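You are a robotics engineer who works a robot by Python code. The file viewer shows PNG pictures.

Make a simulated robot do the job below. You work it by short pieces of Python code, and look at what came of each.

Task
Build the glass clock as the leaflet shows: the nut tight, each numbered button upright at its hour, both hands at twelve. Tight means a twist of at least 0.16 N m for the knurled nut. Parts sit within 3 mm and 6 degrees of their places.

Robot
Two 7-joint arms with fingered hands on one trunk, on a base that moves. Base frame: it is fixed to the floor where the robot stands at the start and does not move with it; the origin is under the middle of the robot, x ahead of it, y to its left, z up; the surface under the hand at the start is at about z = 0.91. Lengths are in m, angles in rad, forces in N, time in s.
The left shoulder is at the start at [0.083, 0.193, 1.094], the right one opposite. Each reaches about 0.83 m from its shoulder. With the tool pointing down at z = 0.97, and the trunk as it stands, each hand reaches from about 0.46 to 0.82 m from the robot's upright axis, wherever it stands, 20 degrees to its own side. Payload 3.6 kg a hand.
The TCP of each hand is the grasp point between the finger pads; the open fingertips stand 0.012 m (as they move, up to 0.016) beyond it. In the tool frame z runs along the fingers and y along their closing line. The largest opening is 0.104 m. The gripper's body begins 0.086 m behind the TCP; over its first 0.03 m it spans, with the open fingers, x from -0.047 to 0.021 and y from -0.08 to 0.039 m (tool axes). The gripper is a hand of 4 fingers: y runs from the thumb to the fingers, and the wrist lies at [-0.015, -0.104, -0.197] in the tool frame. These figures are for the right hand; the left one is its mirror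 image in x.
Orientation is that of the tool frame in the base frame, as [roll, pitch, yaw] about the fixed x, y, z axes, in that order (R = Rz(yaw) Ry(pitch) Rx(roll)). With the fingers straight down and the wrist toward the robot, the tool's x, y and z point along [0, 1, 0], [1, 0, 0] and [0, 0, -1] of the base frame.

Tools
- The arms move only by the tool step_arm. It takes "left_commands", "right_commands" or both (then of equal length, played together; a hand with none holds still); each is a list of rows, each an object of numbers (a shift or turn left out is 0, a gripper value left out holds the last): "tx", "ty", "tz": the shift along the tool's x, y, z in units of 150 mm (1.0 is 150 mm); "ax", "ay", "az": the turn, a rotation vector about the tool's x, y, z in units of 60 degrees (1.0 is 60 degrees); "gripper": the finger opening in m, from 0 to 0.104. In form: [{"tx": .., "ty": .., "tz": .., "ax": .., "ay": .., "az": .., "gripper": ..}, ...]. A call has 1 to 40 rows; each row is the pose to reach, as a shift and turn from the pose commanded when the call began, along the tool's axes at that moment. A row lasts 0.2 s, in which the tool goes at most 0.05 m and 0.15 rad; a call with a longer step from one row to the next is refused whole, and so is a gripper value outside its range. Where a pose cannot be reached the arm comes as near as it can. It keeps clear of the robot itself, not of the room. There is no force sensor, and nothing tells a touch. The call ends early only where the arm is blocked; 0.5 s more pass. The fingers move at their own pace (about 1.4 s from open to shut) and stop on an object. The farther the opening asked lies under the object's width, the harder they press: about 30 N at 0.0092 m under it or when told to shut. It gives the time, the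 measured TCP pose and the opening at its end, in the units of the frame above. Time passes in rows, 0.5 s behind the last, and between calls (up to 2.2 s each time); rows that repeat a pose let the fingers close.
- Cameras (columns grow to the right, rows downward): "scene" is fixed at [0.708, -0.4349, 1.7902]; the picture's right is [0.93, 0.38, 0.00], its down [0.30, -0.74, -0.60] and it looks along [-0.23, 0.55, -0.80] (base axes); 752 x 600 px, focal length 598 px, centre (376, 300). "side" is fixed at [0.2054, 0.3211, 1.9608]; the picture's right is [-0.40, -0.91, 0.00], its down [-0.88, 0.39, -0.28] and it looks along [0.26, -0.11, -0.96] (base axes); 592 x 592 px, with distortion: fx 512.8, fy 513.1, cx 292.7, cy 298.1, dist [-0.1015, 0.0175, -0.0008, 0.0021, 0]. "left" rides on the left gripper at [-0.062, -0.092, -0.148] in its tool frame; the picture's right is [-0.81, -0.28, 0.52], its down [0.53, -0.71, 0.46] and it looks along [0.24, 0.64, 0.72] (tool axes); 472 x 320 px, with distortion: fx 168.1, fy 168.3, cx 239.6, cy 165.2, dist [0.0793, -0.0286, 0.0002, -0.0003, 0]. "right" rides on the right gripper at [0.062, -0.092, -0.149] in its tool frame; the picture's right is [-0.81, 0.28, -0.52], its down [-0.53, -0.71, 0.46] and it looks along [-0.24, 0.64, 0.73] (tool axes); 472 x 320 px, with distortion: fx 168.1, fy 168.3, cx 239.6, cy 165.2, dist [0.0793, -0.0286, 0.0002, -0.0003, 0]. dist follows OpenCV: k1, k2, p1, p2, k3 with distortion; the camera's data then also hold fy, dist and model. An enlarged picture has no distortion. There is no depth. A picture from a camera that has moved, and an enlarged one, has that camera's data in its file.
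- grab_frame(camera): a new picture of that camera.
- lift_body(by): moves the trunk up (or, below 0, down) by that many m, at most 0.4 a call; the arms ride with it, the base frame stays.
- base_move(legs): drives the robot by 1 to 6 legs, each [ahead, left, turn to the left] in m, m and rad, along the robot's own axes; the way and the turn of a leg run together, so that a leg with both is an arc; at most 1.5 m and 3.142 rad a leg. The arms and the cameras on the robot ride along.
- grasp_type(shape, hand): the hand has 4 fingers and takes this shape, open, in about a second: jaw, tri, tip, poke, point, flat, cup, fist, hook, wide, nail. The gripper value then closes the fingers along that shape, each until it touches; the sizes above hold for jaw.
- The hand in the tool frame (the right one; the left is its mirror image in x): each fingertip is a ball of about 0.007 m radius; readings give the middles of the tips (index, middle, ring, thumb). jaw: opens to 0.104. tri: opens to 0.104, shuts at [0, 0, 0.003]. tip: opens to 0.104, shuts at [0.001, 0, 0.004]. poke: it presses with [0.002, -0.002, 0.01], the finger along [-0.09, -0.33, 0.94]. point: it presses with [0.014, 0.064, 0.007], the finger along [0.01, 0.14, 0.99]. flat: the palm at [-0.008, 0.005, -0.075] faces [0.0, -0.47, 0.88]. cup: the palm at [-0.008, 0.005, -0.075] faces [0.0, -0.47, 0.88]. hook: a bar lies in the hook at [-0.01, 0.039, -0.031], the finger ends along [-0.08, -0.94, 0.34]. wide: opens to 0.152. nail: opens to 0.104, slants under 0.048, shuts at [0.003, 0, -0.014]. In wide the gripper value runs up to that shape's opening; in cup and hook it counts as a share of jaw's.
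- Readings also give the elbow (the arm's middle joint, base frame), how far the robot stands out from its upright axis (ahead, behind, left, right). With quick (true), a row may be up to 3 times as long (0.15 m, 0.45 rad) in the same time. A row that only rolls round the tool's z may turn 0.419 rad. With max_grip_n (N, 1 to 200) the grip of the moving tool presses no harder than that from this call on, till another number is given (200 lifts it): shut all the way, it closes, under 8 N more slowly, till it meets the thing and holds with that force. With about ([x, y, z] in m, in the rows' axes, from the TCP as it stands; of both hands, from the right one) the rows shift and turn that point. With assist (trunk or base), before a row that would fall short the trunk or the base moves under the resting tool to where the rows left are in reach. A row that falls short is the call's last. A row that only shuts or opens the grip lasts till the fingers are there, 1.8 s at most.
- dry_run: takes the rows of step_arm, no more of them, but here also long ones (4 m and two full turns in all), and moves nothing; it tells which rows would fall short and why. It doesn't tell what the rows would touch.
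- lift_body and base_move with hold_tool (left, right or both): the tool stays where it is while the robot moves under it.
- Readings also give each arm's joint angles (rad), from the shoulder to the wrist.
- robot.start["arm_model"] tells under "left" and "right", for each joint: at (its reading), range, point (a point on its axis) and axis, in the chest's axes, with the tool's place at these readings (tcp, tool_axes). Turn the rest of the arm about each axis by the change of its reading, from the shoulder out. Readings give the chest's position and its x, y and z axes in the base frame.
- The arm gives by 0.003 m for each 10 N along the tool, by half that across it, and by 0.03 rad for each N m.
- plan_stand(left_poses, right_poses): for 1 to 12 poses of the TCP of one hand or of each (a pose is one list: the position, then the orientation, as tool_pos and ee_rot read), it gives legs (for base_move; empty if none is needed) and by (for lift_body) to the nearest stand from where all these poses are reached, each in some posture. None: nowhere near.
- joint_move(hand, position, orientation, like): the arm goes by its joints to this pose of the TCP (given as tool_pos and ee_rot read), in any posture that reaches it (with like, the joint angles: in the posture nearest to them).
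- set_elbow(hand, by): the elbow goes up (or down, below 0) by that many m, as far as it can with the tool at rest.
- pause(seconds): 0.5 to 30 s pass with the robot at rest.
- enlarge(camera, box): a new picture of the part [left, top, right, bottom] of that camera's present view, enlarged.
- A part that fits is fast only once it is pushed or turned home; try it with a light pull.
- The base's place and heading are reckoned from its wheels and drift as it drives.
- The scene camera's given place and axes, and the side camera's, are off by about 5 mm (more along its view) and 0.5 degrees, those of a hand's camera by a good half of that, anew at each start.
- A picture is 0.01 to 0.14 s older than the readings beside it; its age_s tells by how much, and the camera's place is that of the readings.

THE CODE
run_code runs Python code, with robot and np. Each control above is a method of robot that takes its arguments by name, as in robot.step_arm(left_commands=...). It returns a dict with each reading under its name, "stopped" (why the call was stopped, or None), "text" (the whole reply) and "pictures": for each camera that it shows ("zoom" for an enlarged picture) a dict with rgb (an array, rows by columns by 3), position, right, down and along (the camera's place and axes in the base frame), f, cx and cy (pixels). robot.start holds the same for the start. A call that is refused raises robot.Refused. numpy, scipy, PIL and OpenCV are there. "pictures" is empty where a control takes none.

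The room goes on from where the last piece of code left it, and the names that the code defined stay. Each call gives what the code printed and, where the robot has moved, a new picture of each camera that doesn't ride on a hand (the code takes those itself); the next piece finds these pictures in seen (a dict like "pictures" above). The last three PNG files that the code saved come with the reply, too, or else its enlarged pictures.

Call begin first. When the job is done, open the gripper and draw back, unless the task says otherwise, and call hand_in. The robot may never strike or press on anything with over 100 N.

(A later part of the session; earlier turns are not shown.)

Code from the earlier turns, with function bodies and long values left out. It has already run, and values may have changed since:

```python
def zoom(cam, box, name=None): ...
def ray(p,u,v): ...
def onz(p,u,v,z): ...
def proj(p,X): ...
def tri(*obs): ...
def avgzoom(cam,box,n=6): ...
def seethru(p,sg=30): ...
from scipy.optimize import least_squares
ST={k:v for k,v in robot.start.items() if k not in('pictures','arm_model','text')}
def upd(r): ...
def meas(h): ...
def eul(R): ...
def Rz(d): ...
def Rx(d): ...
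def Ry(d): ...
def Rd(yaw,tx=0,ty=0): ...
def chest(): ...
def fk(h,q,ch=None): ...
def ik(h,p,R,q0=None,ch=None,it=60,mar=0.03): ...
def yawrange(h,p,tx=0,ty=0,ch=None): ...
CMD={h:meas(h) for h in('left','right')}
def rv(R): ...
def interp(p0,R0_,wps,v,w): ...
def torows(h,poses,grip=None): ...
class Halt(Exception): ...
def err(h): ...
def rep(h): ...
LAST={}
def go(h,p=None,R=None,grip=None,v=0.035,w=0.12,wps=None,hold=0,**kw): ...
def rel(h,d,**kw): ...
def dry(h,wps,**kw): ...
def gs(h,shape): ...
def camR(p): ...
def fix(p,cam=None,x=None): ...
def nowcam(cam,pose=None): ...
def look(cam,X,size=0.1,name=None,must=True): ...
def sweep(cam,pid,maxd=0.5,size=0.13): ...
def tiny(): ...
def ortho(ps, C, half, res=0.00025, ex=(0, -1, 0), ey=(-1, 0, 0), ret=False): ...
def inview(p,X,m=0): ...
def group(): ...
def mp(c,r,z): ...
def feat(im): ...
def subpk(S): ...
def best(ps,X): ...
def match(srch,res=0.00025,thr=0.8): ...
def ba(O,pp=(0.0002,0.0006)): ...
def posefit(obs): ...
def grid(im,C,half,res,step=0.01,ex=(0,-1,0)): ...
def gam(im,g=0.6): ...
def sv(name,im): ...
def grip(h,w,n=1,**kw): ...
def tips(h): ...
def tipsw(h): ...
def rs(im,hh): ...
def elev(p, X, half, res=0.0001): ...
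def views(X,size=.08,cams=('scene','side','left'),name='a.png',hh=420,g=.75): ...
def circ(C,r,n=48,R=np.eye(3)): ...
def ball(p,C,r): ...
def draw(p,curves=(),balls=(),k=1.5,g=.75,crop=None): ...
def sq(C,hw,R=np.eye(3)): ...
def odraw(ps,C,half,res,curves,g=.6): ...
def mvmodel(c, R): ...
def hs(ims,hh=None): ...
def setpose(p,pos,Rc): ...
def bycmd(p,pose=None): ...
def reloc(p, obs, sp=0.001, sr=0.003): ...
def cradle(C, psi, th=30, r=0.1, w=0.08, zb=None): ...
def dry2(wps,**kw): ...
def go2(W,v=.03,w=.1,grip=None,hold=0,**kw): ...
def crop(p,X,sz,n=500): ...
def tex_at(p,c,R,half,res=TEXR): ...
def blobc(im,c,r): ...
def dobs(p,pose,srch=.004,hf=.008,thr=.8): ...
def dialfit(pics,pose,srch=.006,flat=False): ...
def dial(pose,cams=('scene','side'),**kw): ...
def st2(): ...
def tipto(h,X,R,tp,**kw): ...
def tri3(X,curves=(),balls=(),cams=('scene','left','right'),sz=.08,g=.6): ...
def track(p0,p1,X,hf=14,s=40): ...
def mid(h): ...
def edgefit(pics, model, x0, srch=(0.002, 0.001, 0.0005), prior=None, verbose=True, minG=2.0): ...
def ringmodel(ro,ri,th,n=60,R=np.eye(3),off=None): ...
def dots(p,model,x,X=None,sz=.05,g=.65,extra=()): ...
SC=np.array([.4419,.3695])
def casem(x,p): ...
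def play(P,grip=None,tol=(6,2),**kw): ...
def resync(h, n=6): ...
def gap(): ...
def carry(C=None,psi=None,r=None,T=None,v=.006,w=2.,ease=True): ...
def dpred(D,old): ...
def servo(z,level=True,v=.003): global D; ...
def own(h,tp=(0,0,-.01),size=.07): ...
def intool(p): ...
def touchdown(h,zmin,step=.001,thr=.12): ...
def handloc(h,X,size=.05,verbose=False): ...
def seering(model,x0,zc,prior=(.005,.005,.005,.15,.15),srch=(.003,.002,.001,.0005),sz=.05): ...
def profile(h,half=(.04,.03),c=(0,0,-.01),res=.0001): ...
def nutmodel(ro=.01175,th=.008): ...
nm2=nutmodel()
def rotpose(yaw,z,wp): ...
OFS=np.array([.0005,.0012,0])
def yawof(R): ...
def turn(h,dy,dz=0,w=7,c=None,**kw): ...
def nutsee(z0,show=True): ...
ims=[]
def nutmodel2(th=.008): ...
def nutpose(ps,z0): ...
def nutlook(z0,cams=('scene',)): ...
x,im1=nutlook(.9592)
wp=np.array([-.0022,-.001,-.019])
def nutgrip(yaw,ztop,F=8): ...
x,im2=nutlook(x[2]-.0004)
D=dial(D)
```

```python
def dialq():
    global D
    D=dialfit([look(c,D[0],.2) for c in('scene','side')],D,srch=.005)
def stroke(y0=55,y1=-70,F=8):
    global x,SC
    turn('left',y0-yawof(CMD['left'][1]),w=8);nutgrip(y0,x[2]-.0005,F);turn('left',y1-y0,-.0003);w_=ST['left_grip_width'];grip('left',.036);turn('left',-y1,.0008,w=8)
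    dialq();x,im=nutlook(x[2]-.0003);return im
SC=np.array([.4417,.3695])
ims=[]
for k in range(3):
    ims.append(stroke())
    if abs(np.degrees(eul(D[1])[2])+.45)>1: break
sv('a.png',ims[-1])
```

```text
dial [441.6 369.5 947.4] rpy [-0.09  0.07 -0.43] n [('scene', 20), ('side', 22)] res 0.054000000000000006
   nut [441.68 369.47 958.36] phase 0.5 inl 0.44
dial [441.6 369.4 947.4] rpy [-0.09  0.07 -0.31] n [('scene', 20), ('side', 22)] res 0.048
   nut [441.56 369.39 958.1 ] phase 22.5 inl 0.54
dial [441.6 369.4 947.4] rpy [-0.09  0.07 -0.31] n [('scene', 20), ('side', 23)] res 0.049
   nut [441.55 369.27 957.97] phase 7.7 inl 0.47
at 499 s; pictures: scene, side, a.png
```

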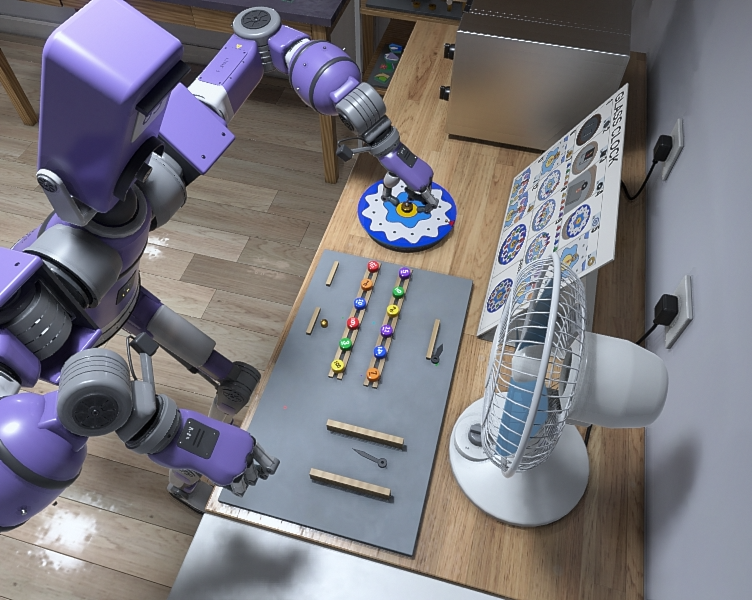

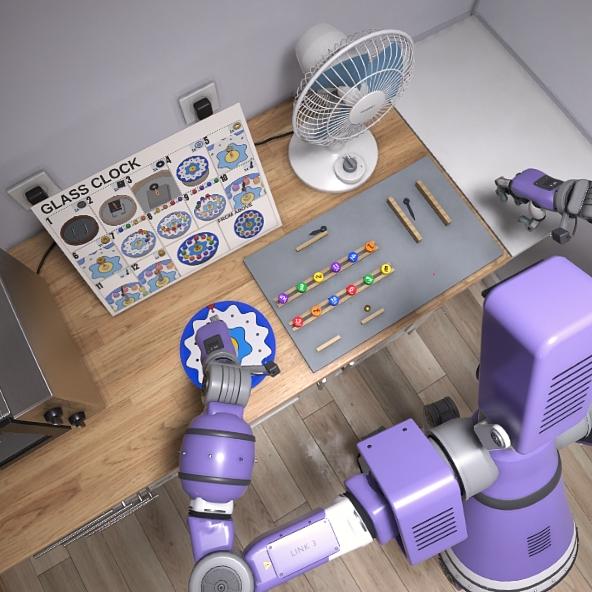

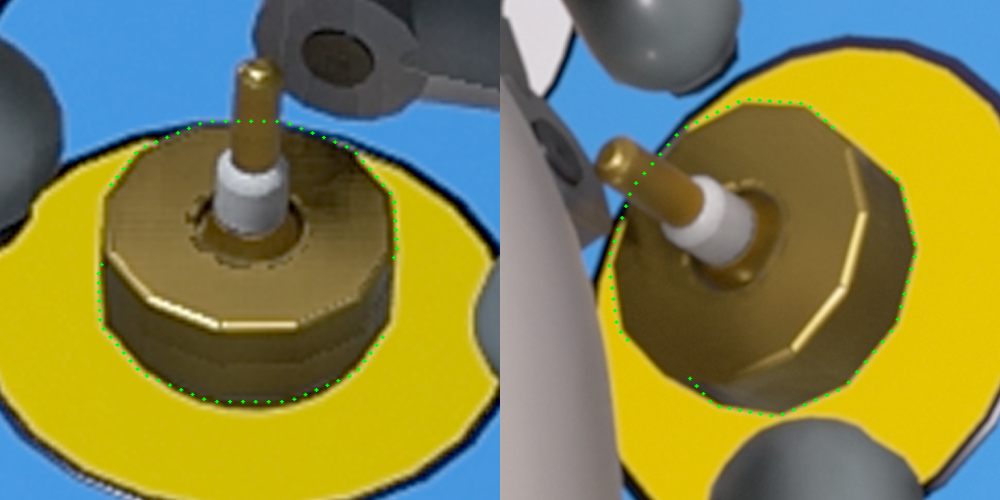

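```python
print(ST['chest position'])
for k in range(4):
    im=stroke();print(ST['chest position'][2])
    if abs(np.degrees(eul(D[1])[2])+.4)>1 or x[2]<.9571: break
sv('a.png',im)
```

```text
[0.0626, 0.0002, 1.1177]
dial [441.7 369.4 947.4] rpy [-0.09  0.07 -0.18] n [('scene', 21), ('side', 22)] res 0.05
   nut [441.88 369.67 957.65] phase 19.6 inl 0.47
1.1173
dial [441.7 369.4 947.4] rpy [-0.09  0.07  0.12] n [('scene', 20), ('side', 22)] res 0.051000000000000004
   nut [441.61 369.43 957.25] phase 15.0 inl 0.57
1.1229
dial [441.7 369.4 947.4] rpy [-0.09  0.07  0.17] n [('scene', 20), ('side', 22)] res 0.046000000000000006
   nut [441.51 369.43 957.05] phase 6.4 inl 0.49
1.1191
at 534 s; pictures: scene, side, a.png
```

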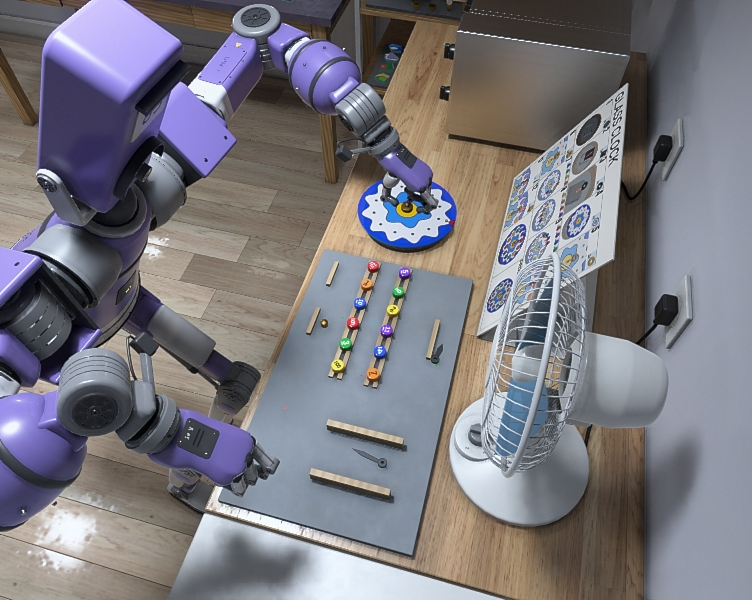

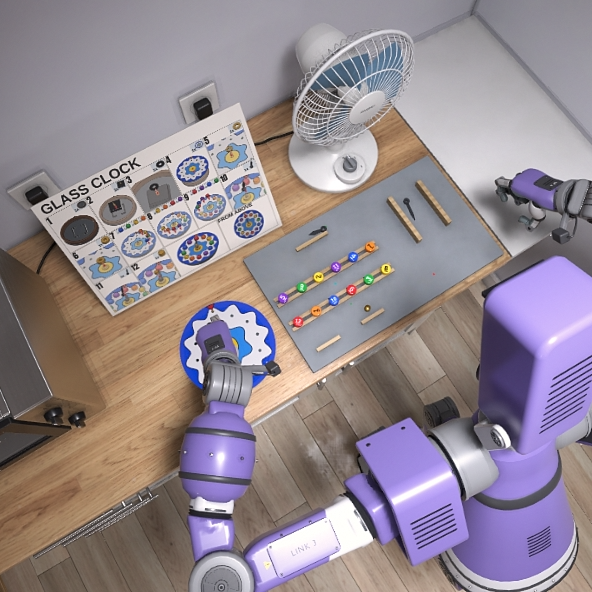

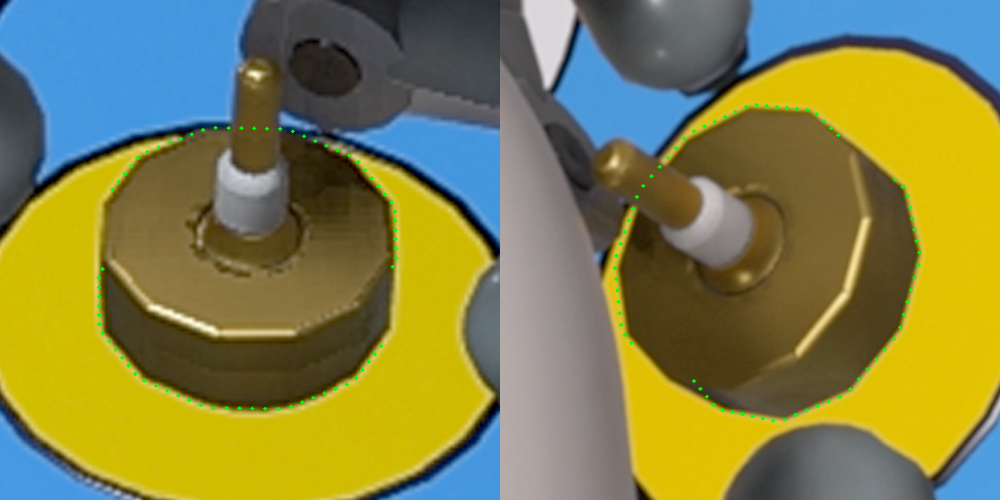

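```python
def dialyaw():
    global D
    p=look('scene',D[0],.2);ob=dobs(p,D,srch=.005)
    def f(q):
        X=D[0]+[q[0],q[1],0]+np.array([o[0] for o in ob])@(Rz(np.degrees(q[2]))@D[1]).T;return (proj(p,X)-np.array([o[1:] for o in ob])).ravel()
    q=least_squares(f,np.zeros(3),loss='soft_l1',x_scale=.001,f_scale=.3).x;D=(D[0]+[q[0],q[1],0],Rz(np.degrees(q[2]))@D[1]);return np.degrees(eul(D[1])[2])
def state(ph_guess):
    dy=dialyaw();X=np.array([*SC,.955]);p=handloc('left',X,.05);ps=[p]+([look('scene',X,.05)] if yawof(CMD['left'][1])>-25 else [look('side',X,.05)])
    bst=None
    for d in(-8,0,8):
        m=nutmodel2();q=edgefit(ps,m,np.r_[D[0][:2],x[2],np.radians(ph_guess+d)],srch=(.0008,.0005,.0004),prior=np.array([.0003,.0003,.0005,.2]),verbose=False)
        if bst is None or LAST['inl']>bst[0]: bst=(LAST['inl'],q,m)
    i,q,m=bst;ph=np.degrees(q[3]);LAST['im']=hs([dots(p_,m,q,X,.04) for p_ in ps])
    print('hand %.0f nut %.1f z %.2f inl %.2f dial %.2f xy %s twist %.2f w %.1f'%(yawof(CMD['left'][1]),ph,q[2]*1000,i,dy,(D[0][:2]*1000).round(1),np.degrees(p['corr'][5]),ST['left_grip_width']*1000),(tips('left')[[0,3]]*1000).round(1).tolist())
    return ph,dy
rel('left',(0,0,.001));turn('left',45,w=8)
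R=Rd(45);go('left',np.r_[SC,.9568]-OFS-R@wp,R,v=.004);print(CMD['left'][0])
ph,dy0=state(6.4);grip('left',0,max_grip_n=9,n=2);ph,dy=state(ph)
for k in range(7):
    turn('left',-15,w=5);p_=ph;ph,dy=state(ph-13)
    if abs(dy-dy0)>1.5 or (k and p_-ph<7): break
sv('a.png',LAST['im'])
```

```text
[0.4404 0.3706 0.9378]
hand 45 nut 8.2 z 956.92 inl 0.50 dial 0.17 xy [441.6 369.3] twist 0.01 w 36.9 [[-1.6, 25.3, -13.4], [-1.9, -25.7, -14.6]]
hand 45 nut 10.2 z 957.21 inl 0.43 dial 0.16 xy [441.6 369.5] twist -0.06 w 18.1 [[-3.3, 16.1, -14.1], [-3.2, -18.7, -15.8]]
hand 30 nut 4.8 z 957.16 inl 0.42 dial 0.02 xy [441.9 369.5] twist 0.01 w 18.5 [[-3.3, 16.1, -14.1], [-3.2, -18.1, -15.5]]
hand 15 nut -8.2 z 957.09 inl 0.44 dial -0.02 xy [441.8 369.6] twist 0.01 w 18.3 [[-3.3, 16.1, -14.1], [-3.2, -18.1, -15.5]]
hand 0 nut -24.3 z 957.07 inl 0.44 dial -0.05 xy [441.8 369.5] twist 0.11 w 18.1 [[-3.3, 16.1, -14.1], [-1.7, -18.6, -15.1]]
hand -15 nut -37.9 z 956.93 inl 0.44 dial 0.00 xy [441.7 369.5] twist 0.27 w 18.1 [[-3.3, 16.1, -14.1], [-1.7, -18.6, -15.1]]
hand -30 nut -53.6 z 955.65 inl 0.69 dial -0.01 xy [441.7 369.5] twist -0.16 w 18.1 [[-3.3, 16.1, -14.1], [-1.7, -18.6, -15.1]]
hand -45 nut -68.1 z 955.69 inl 0.84 dial -0.04 xy [441.8 369.5] twist -0.20 w 17.8 [[-2.8, 14.4, -15.1], [-1.7, -18.6, -15.1]]
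hand -60 nut -81.7 z 956.07 inl 0.66 dial 0.09 xy [441.6 369.4] twist 0.04 w 17.5 [[-2.8, 15.7, -14.5], [-2.8, -17.0, -15.1]]
at 546 s; pictures: scene, side, a.png
```

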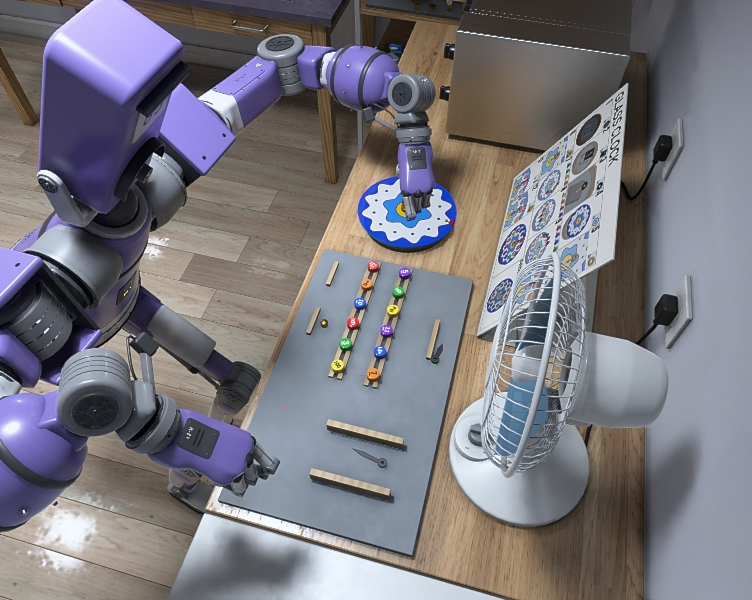

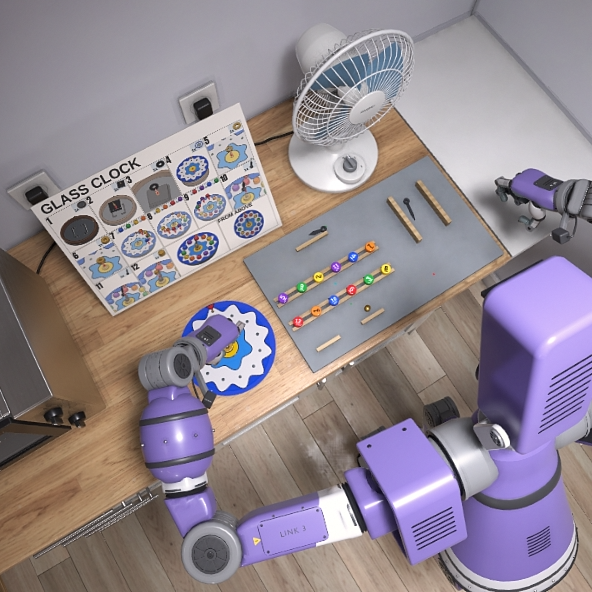

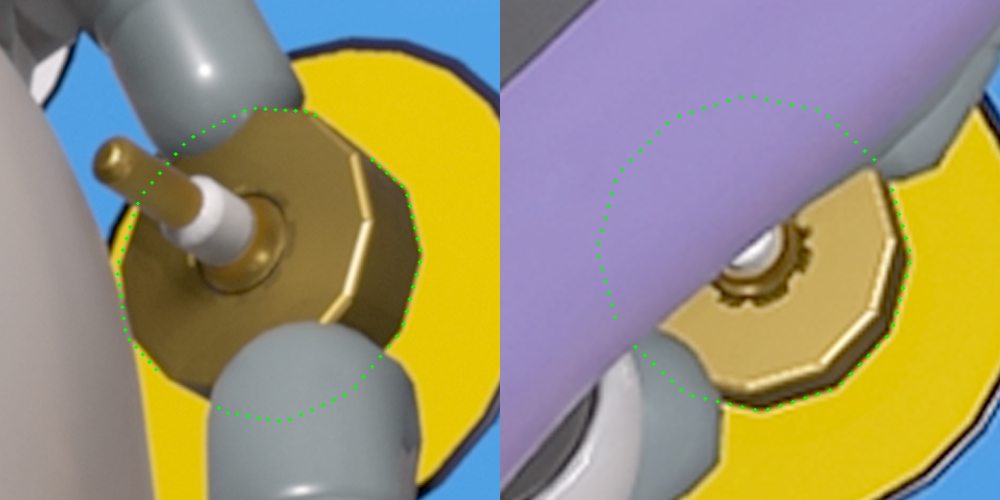

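```python
def regrip(y0=45,F=9,ztop=.9568):
    global ph,dy0
    grip('left',.036);rel('left',(0,0,.0015));turn('left',y0-yawof(CMD['left'][1]),w=8)
    R=Rd(y0);go('left',np.r_[D[0][:2],ztop]-OFS-R@wp,R,v=.004);ph,dy0=state(ph);grip('left',0,max_grip_n=F,n=2);ph,_=state(ph)
def steps(n,d=15):
    global ph
    for k in range(n):
        turn('left',-d,w=5);p_=ph;ph,dy=state(ph-d*.8)
        if abs(dy-dy0)>1.5 or (k and p_-ph<d*.55): return True
    return False
x[2]=.9565
for j in range(2):
    regrip()
    if steps(7): break
sv('a.png',LAST['im'])
```

```text
hand 45 nut -80.4 z 956.80 inl 0.46 dial 0.08 xy [441.7 369.3] twist -0.09 w 35.6 [[-1.8, 24.9, -13.9], [-2.7, -26.1, -15.7]]
hand 45 nut -81.3 z 957.00 inl 0.43 dial 0.14 xy [441.6 369.5] twist -0.18 w 18.1 [[-2.8, 14.1, -14.1], [-2.6, -18.8, -14.9]]
hand 30 nut -88.6 z 957.11 inl 0.43 dial 0.18 xy [441.6 369.4] twist 0.31 w 16.5 [[-2.9, 14.9, -12.7], [-2.7, -17.8, -15.3]]
hand 15 nut -103.8 z 956.96 inl 0.43 dial 0.10 xy [441.6 369.5] twist 0.22 w 16.5 [[-2.9, 14.9, -12.7], [-2.7, -17.8, -15.3]]
hand 0 nut -119.9 z 956.97 inl 0.45 dial 0.09 xy [441.6 369.4] twist 0.11 w 16.5 [[-3.1, 14.9, -13.8], [-2.7, -17.8, -15.3]]
hand -15 nut -134.1 z 956.93 inl 0.43 dial -0.34 xy [442.1 369.2] twist -0.24 w 12.5 [[-2.9, 13.6, -12.9], [-1.7, -16.4, -15.3]]
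hand -30 nut -143.8 z 955.40 inl 0.62 dial 0.26 xy [442.  369.3] twist -0.14 w 13.3 [[-3.0, 14.1, -12.9], [-1.7, -16.4, -15.3]]
hand -45 nut -161.2 z 954.20 inl 0.59 dial -0.29 xy [442.1 369.1] twist 0.43 w 12.7 [[-2.4, 12.6, -13.7], [-1.7, -16.4, -15.3]]
hand -60 nut -179.6 z 955.55 inl 0.72 dial -0.86 xy [441.9 370.7] twist 0.07 w 10.2 [[-3.7, 12.0, -13.7], [-1.8, -14.1, -15.6]]
hand 45 nut -179.1 z 956.28 inl 0.51 dial -0.83 xy [442.3 370. ] twist -0.09 w 35.9 [[-2.6, 25.5, -13.5], [-1.7, -26.4, -14.9]]
hand 45 nut -177.3 z 956.85 inl 0.53 dial -0.84 xy [442.3 370.1] twist -0.08 w 16.6 [[-3.4, 15.1, -12.4], [-2.2, -17.5, -14.8]]
hand 30 nut -196.4 z 956.84 inl 0.48 dial -0.94 xy [442.3 370.1] twist 0.24 w 16.8 [[-3.4, 15.1, -12.4], [-2.0, -16.6, -15.3]]
hand 15 nut -210.6 z 956.85 inl 0.54 dial -0.92 xy [442.3 370. ] twist 0.03 w 16.8 [[-2.7, 16.2, -12.2], [-2.0, -16.6, -15.3]]
hand 0 nut -212.4 z 956.68 inl 0.49 dial -0.95 xy [442.3 370.1] twist 0.04 w 16.6 [[-2.7, 16.2, -12.2], [-3.1, -16.8, -14.8]]
at 575 s; pictures: scene, side, a.png
```

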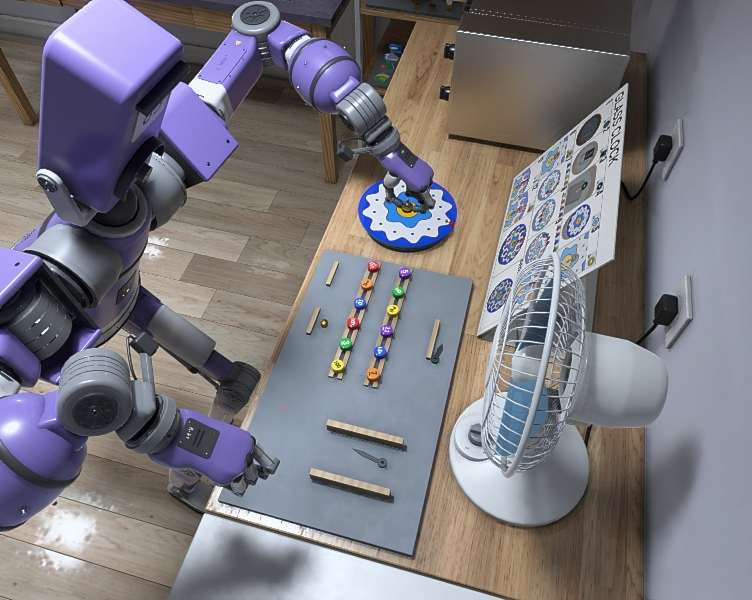

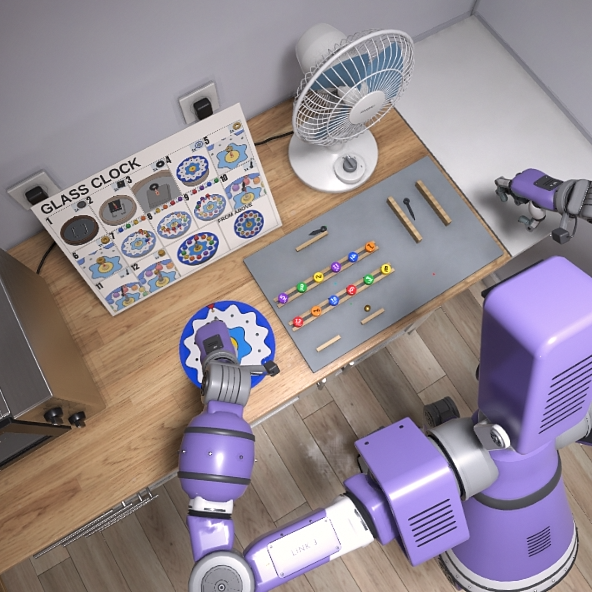

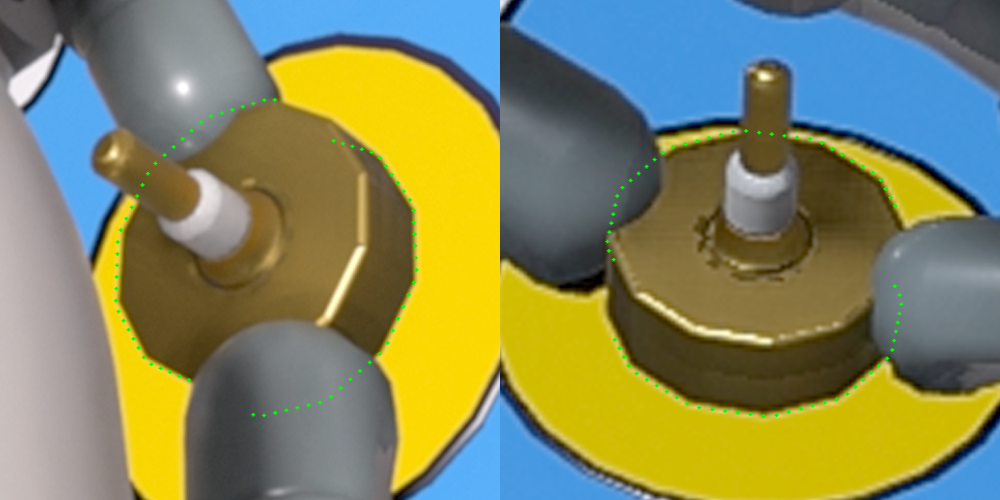

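```python
grip('left',.036);rel('left',(0,0,.03),v=.008);gs('left','tri');grip('left',.032);print(tips('left'))
dialq();SC=D[0][:2].copy()
wt=np.array([0.,0.0003,0.]);R=Rd(25)
go('left',np.r_[SC,.975]-OFS-R@wt,R,v=.01);go('left',np.r_[SC,.959]-OFS-R@wt,R,v=.004)
def camz():
    p=handloc('left',np.array([*SC,.955]),.05);return p['corr']
for k in range(6):
    rel('left',(0,0,-.001));c_=camz();print(round(CMD['left'][0][2],4),(c_[:3]*1000).round(2),np.degrees(c_[3:]).round(2))
    if k==0: c0=c_
    if c_[2]-c0[2]>.0007: break
ph,dy0=state(ph);sv('a.png',LAST['im'])
```

```text
[[-0.0081  0.0222  0.0037]
 [ 0.0094  0.0232  0.0047]
 [ 0.0244 -0.0064 -0.0558]
 [-0.0006 -0.0223  0.0031]]
dial [442.4 370.1 947.3] rpy [-0.13  0.07 -0.9 ] n [('scene', 26), ('side', 20)] res 0.041
0.958 [ 0.85  1.33 -0.85] [ 0.    0.21 -0.1 ]
0.957 [ 0.81  1.34 -0.88] [ 0.    0.22 -0.09]
0.956 [ 0.87  1.33 -0.54] [-0.    0.2  -0.09]
0.955 [0.8  1.28 0.49] [-0.    0.2  -0.09]
hand 25 nut -218.2 z 956.75 inl 0.45 dial -0.91 xy [442.2 370.1] twist -0.10 w 29.6 [[-7.9, 23.5, 3.7], [0.7, -24.4, 2.9]]
at 585 s; pictures: scene, side, a.png
```

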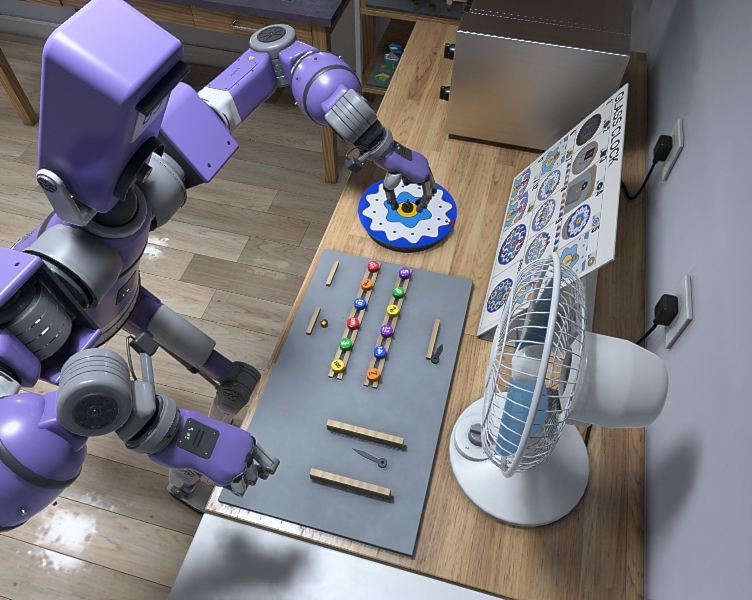

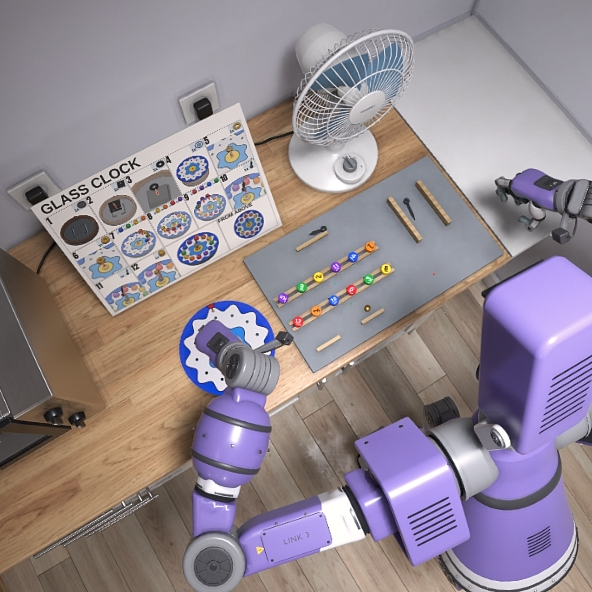

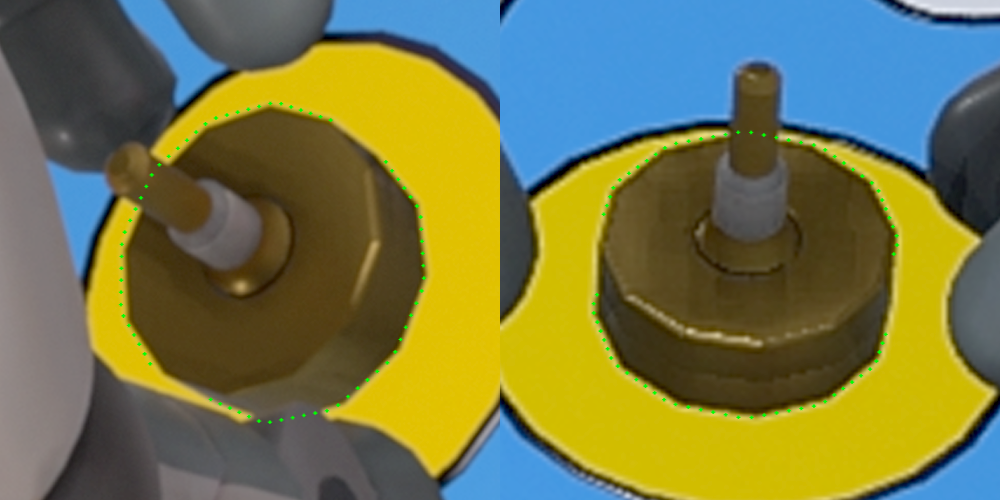

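```python
rel('left',(0,0,.001));grip('left',0,max_grip_n=18,n=3);ph,dy0=state(ph)
for k in range(7):
    turn('left',-6,w=3);p_=ph;ph,dy=state(ph-3)
    if abs(dy-dy0)>1.2: break
sv('a.png',LAST['im'])
```

```text
hand 25 nut -214.9 z 956.98 inl 0.42 dial -0.97 xy [441.8 370.1] twist -0.10 w 14.4 [[-8.8, 14.0, 3.1], [-0.8, -13.4, 3.1]]
hand 19 nut -198.0 z 957.04 inl 0.44 dial -1.54 xy [442.3 370.9] twist 0.25 w 10.8 [[-8.2, 10.8, 4.3], [0.7, -6.6, -0.1]]
hand 13 nut -203.7 z 955.83 inl 0.44 dial -1.52 xy [442.3 370.9] twist 0.48 w 10.0 [[-8.2, 10.8, 4.3], [0.7, -6.6, -0.1]]
hand 7 nut -210.8 z 956.96 inl 0.49 dial -1.51 xy [442.3 370.9] twist 0.38 w 10.0 [[-8.2, 10.8, 4.3], [0.7, -6.6, -0.1]]
hand 1 nut -216.6 z 956.17 inl 0.40 dial -1.52 xy [442.3 370.9] twist 0.45 w 9.9 [[-8.2, 10.8, 4.3], [0.7, -6.6, -0.1]]
hand -5 nut -223.2 z 956.39 inl 0.44 dial -1.52 xy [442.3 370.9] twist 0.08 w 9.9 [[-8.2, 10.8, 4.3], [0.7, -6.6, -0.1]]
hand -11 nut -228.0 z 956.04 inl 0.45 dial -1.52 xy [442.3 370.9] twist 0.37 w 9.9 [[-8.2, 10.8, 4.3], [0.7, -6.6, -0.1]]
hand -17 nut -233.3 z 956.00 inl 0.41 dial -1.52 xy [442.3 370.9] twist 0.30 w 9.4 [[-8.2, 10.8, 4.3], [0.7, -6.6, -0.1]]
at 592 s; pictures: scene, side, a.png
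```

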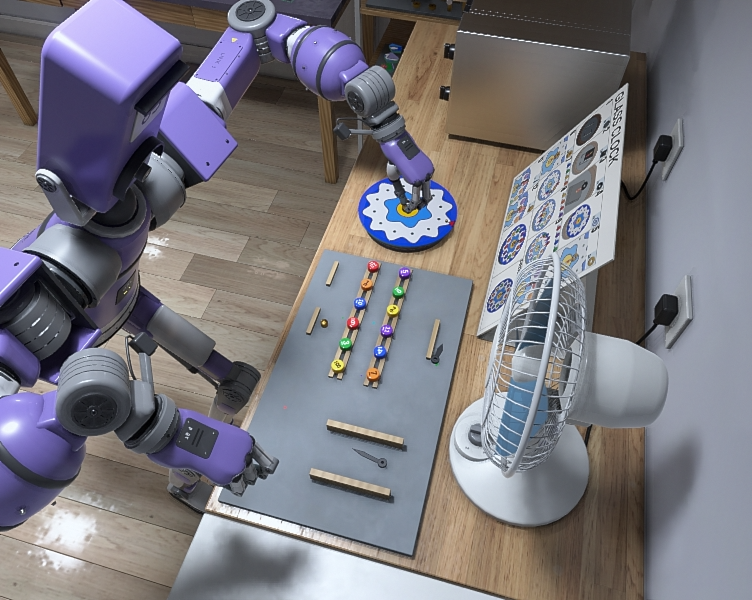

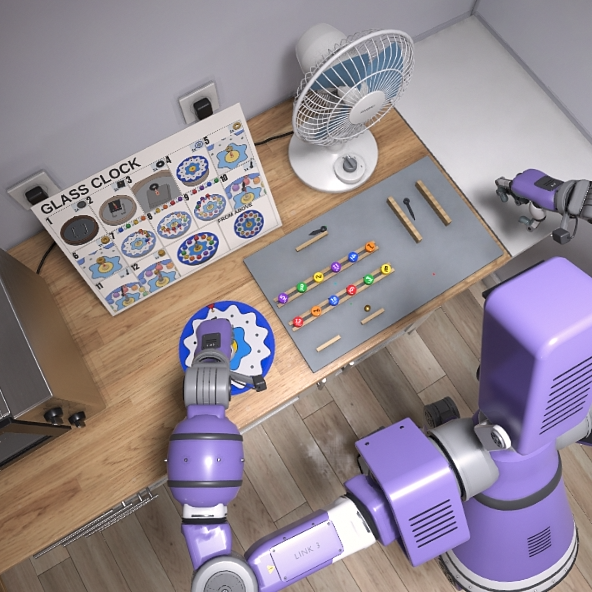

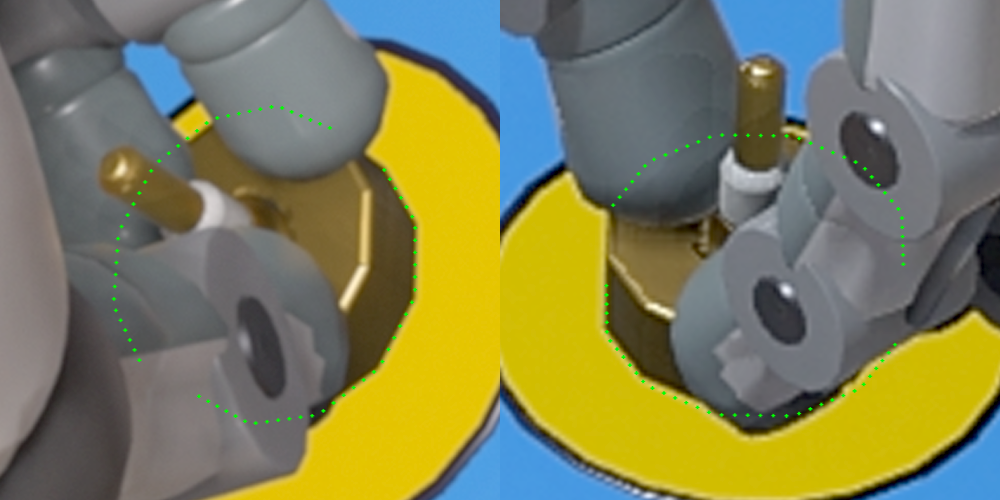

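```python
c1=camz();grip('left',.034);c2=camz();print((c1[:3]*1000).round(2),np.degrees(c1[3:]).round(3));print((c2[:3]*1000).round(2),np.degrees(c2[3:]).round(3))
rel('left',(0,0,.06),v=.012);go('left',(.38,.47,1.06),Rd(-15));dialq();SC=D[0][:2].copy()
X=np.array([*SC,.955]);ps=[look(c,X,.04) for c in('scene','side')]+[handloc('left',X,.05)]
x,m=nutpose(ps,.9565)
sv('a.png',hs([dots(p,m,x,X,.04) for p in ps]))
sv('b.png',hs([draw(p,crop=(X,.04)) for p in ps]))
```

```text
[-1.68  0.76  2.42] [0.118 0.335 0.301]
[ 0.57  0.78 -0.54] [0.082 0.057 0.161]
dial [442.3 370.9 947.4] rpy [-0.11  0.08 -1.5 ] n [('scene', 33), ('side', 38)] res 0.04000000000000001
   nut [442.33 370.29 957.06] phase 5.0 inl 0.62
at 596 s; pictures: scene, side, a.png, b.png
```

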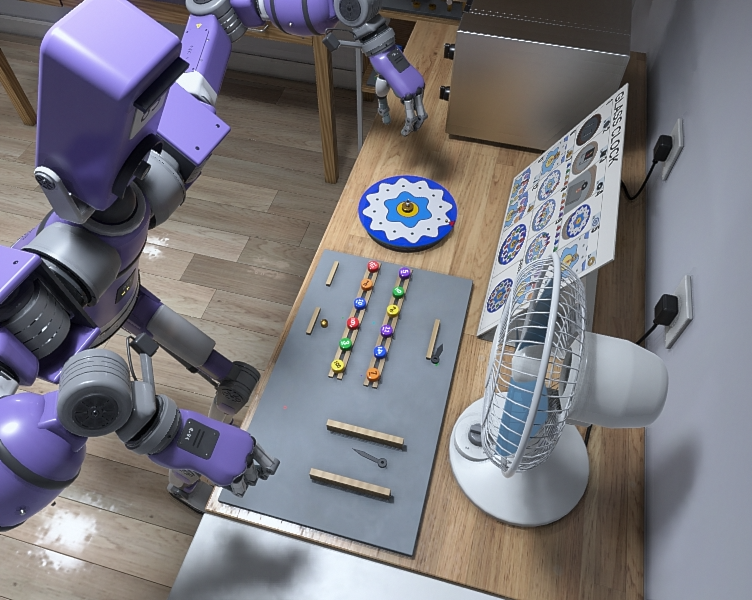

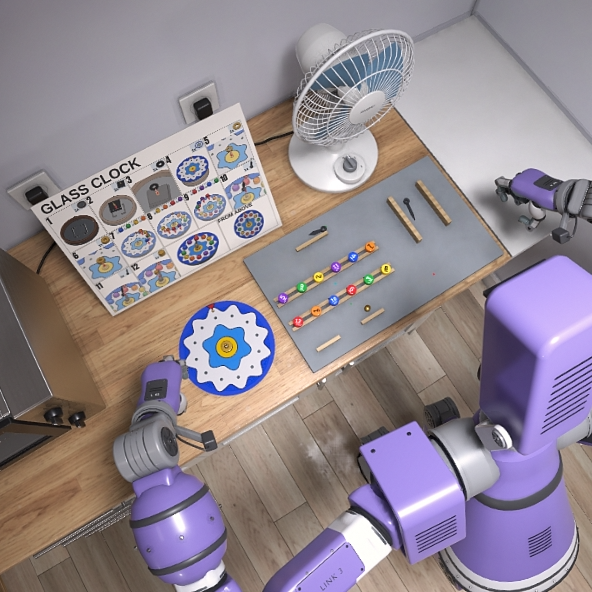

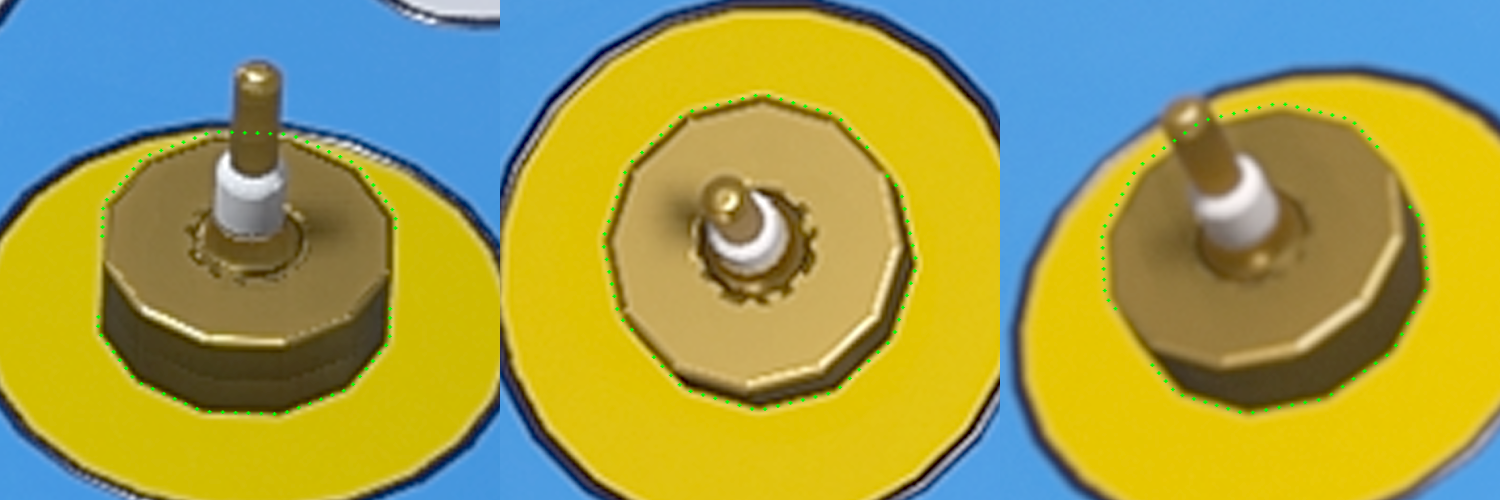

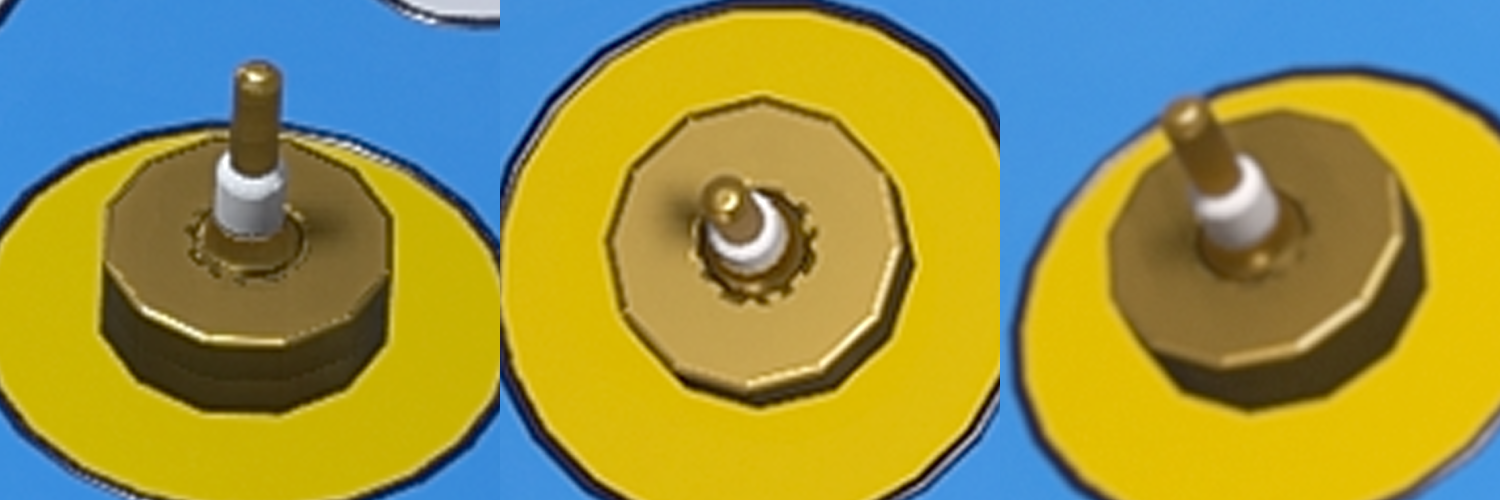

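```python
gs('left','nail');grip('left',.034,max_grip_n=9);grip('left',.034)
SC=(D[0][:2]+x[:2])/2;ph=5.;x[2]=.9568
OFS=np.array([.0007,.0012,0]);wn=np.array([-.0027,-.0010,0])
def nailpose(y,z): R=Rd(y);return np.r_[D[0][:2]-[0,.0003],z]-OFS-R@wn,R
go('left',*nailpose(50,1.0));go('left',*nailpose(50,.95),v=.012);go('left',*nailpose(50,.9402),v=.004)
ph,dy0=state(ph);grip('left',0,max_grip_n=14,n=3);ph,dy0=state(ph);i1=LAST['im']
def steps(n,d=10):
    global ph
    for k in range(n):
        turn('left',-d,w=4,c=np.r_[D[0][:2]-[0,.0003],0]-OFS);p_=ph;ph,dy=state(ph-d*.7)
        if abs(dy-dy0)>1.5 or (k and p_-ph<d*.5) or ST['left_grip_width']<.013: return True
    return False
print(steps(7))
sv('a.png',np.vstack([i1,LAST['im']]))
```

```text
hand 50 nut 4.9 z 956.20 inl 0.50 dial -1.51 xy [442.3 370.8] twist -0.11 w 33.5 [[-1.6, 24.4, -14.0], [-1.8, -25.5, -14.5]]
hand 50 nut 3.1 z 956.99 inl 0.51 dial -1.07 xy [442.  370.2] twist -0.09 w 17.0 [[-2.5, 15.8, -13.0], [-3.1, -17.9, -15.2]]
hand 40 nut 2.1 z 956.98 inl 0.48 dial -1.12 xy [442.3 370.3] twist 0.48 w 16.9 [[-2.5, 15.8, -13.0], [-3.9, -17.7, -14.5]]
hand 30 nut 0.8 z 956.77 inl 0.50 dial -0.97 xy [442.3 370.1] twist -0.11 w 16.2 [[-3.9, 16.4, -12.9], [-5.0, -17.3, -14.7]]
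True
at 608 s; pictures: scene, side, a.png
```

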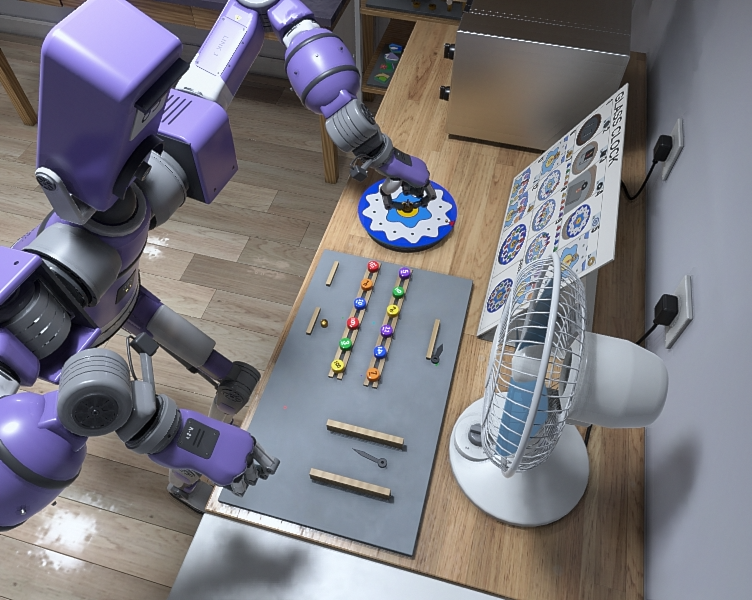

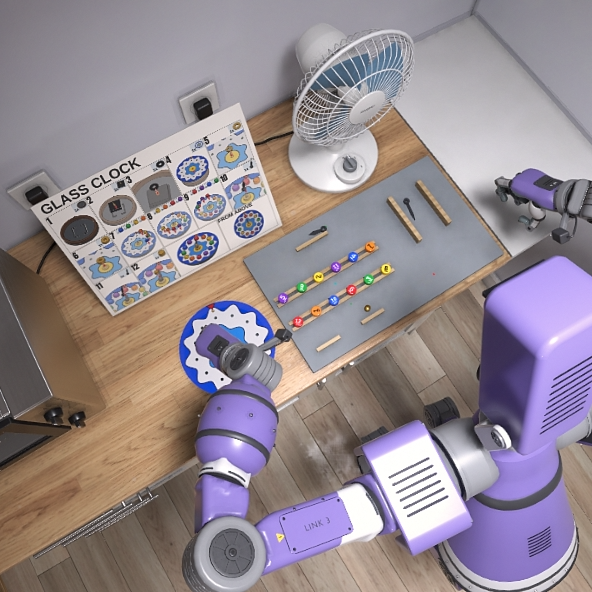

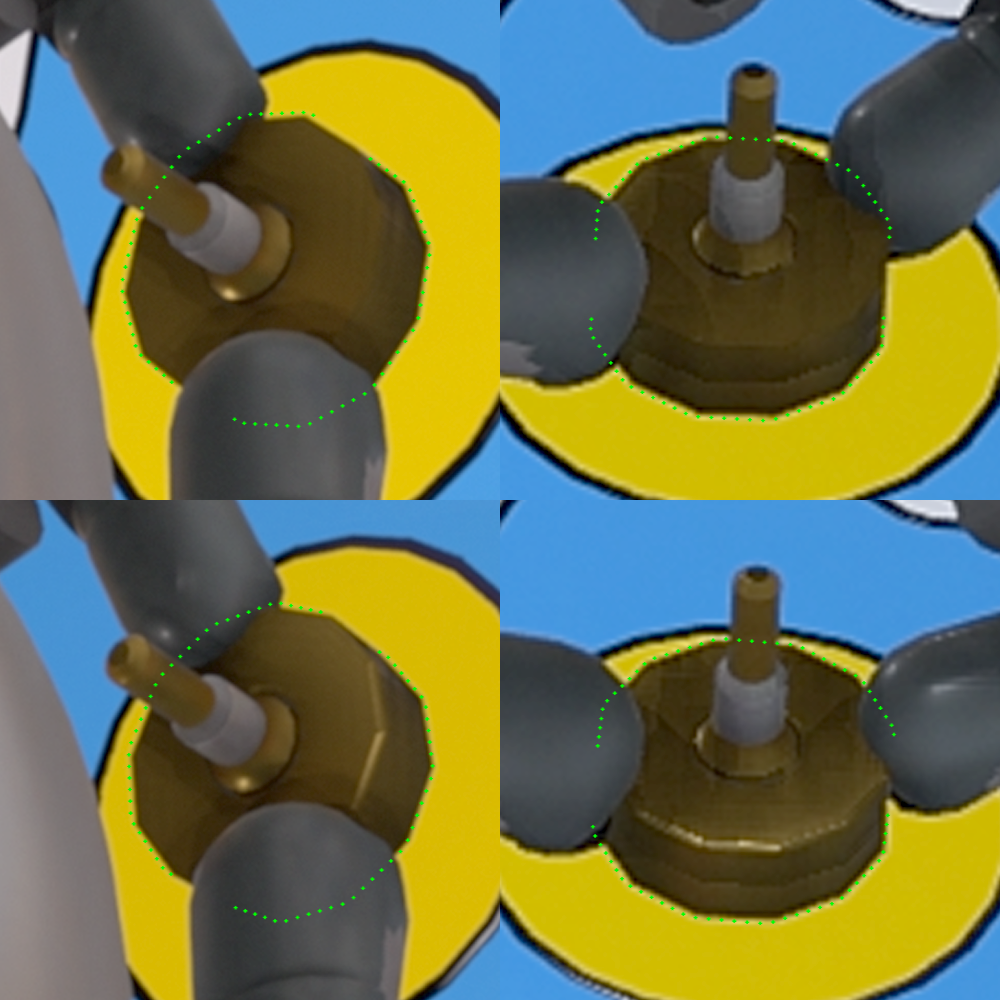

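```python
grip('left',.036);rel('left',(0,0,.04),v=.008);gs('left','tip');grip('left',.03,max_grip_n=9);print(tips('left')[[0,3]])
dialq();wt=np.array([-.0003,-.0008,0.])
def tippose(y,z,tx=1.0): R=Rd(y,tx);return np.r_[D[0][:2]-[0,.0003],z]-OFS-R@wt,R
print(Rd(0,1.0)@np.array([0,-.018,0]))
go('left',*tippose(15,.975),v=.01);go('left',*tippose(15,.959),v=.004)
for k in range(8):
    rel('left',(0,0,-.001));c_=camz();print(round(CMD['left'][0][2],4),(c_[:3]*1000).round(2),np.degrees(c_[3:]).round(2))
    if k==0: c0=c_
    if c_[2]-c0[2]>.0015: break
ph,dy0=state(ph);sv('a.png',LAST['im'])
```

```text
[[-0.0013  0.0191  0.0031]
 [ 0.0001 -0.0197  0.0022]]
dial [442.2 370.2 947.4] rpy [-0.12  0.07 -1.05] n [('scene', 27), ('side', 17)] res 0.03900000000000001
[-0.018   0.      0.0003]
0.958 [ 0.28  1.2  -0.97] [ 0.07  0.11 -0.1 ]
0.957 [ 0.23  1.12 -1.1 ] [ 0.06  0.12 -0.1 ]
0.956 [ 0.32  1.14 -0.6 ] [ 0.07  0.1  -0.09]
0.955 [0.55 0.54 1.02] [ 0.04 -0.01 -0.09]
hand 15 nut 0.9 z 956.94 inl 0.50 dial -1.09 xy [442.2 370.2] twist -0.12 w 28.1 [[0.2, 22.5, 3.9], [0.5, -22.6, 2.9]]
at 619 s; pictures: scene, side, a.png
```

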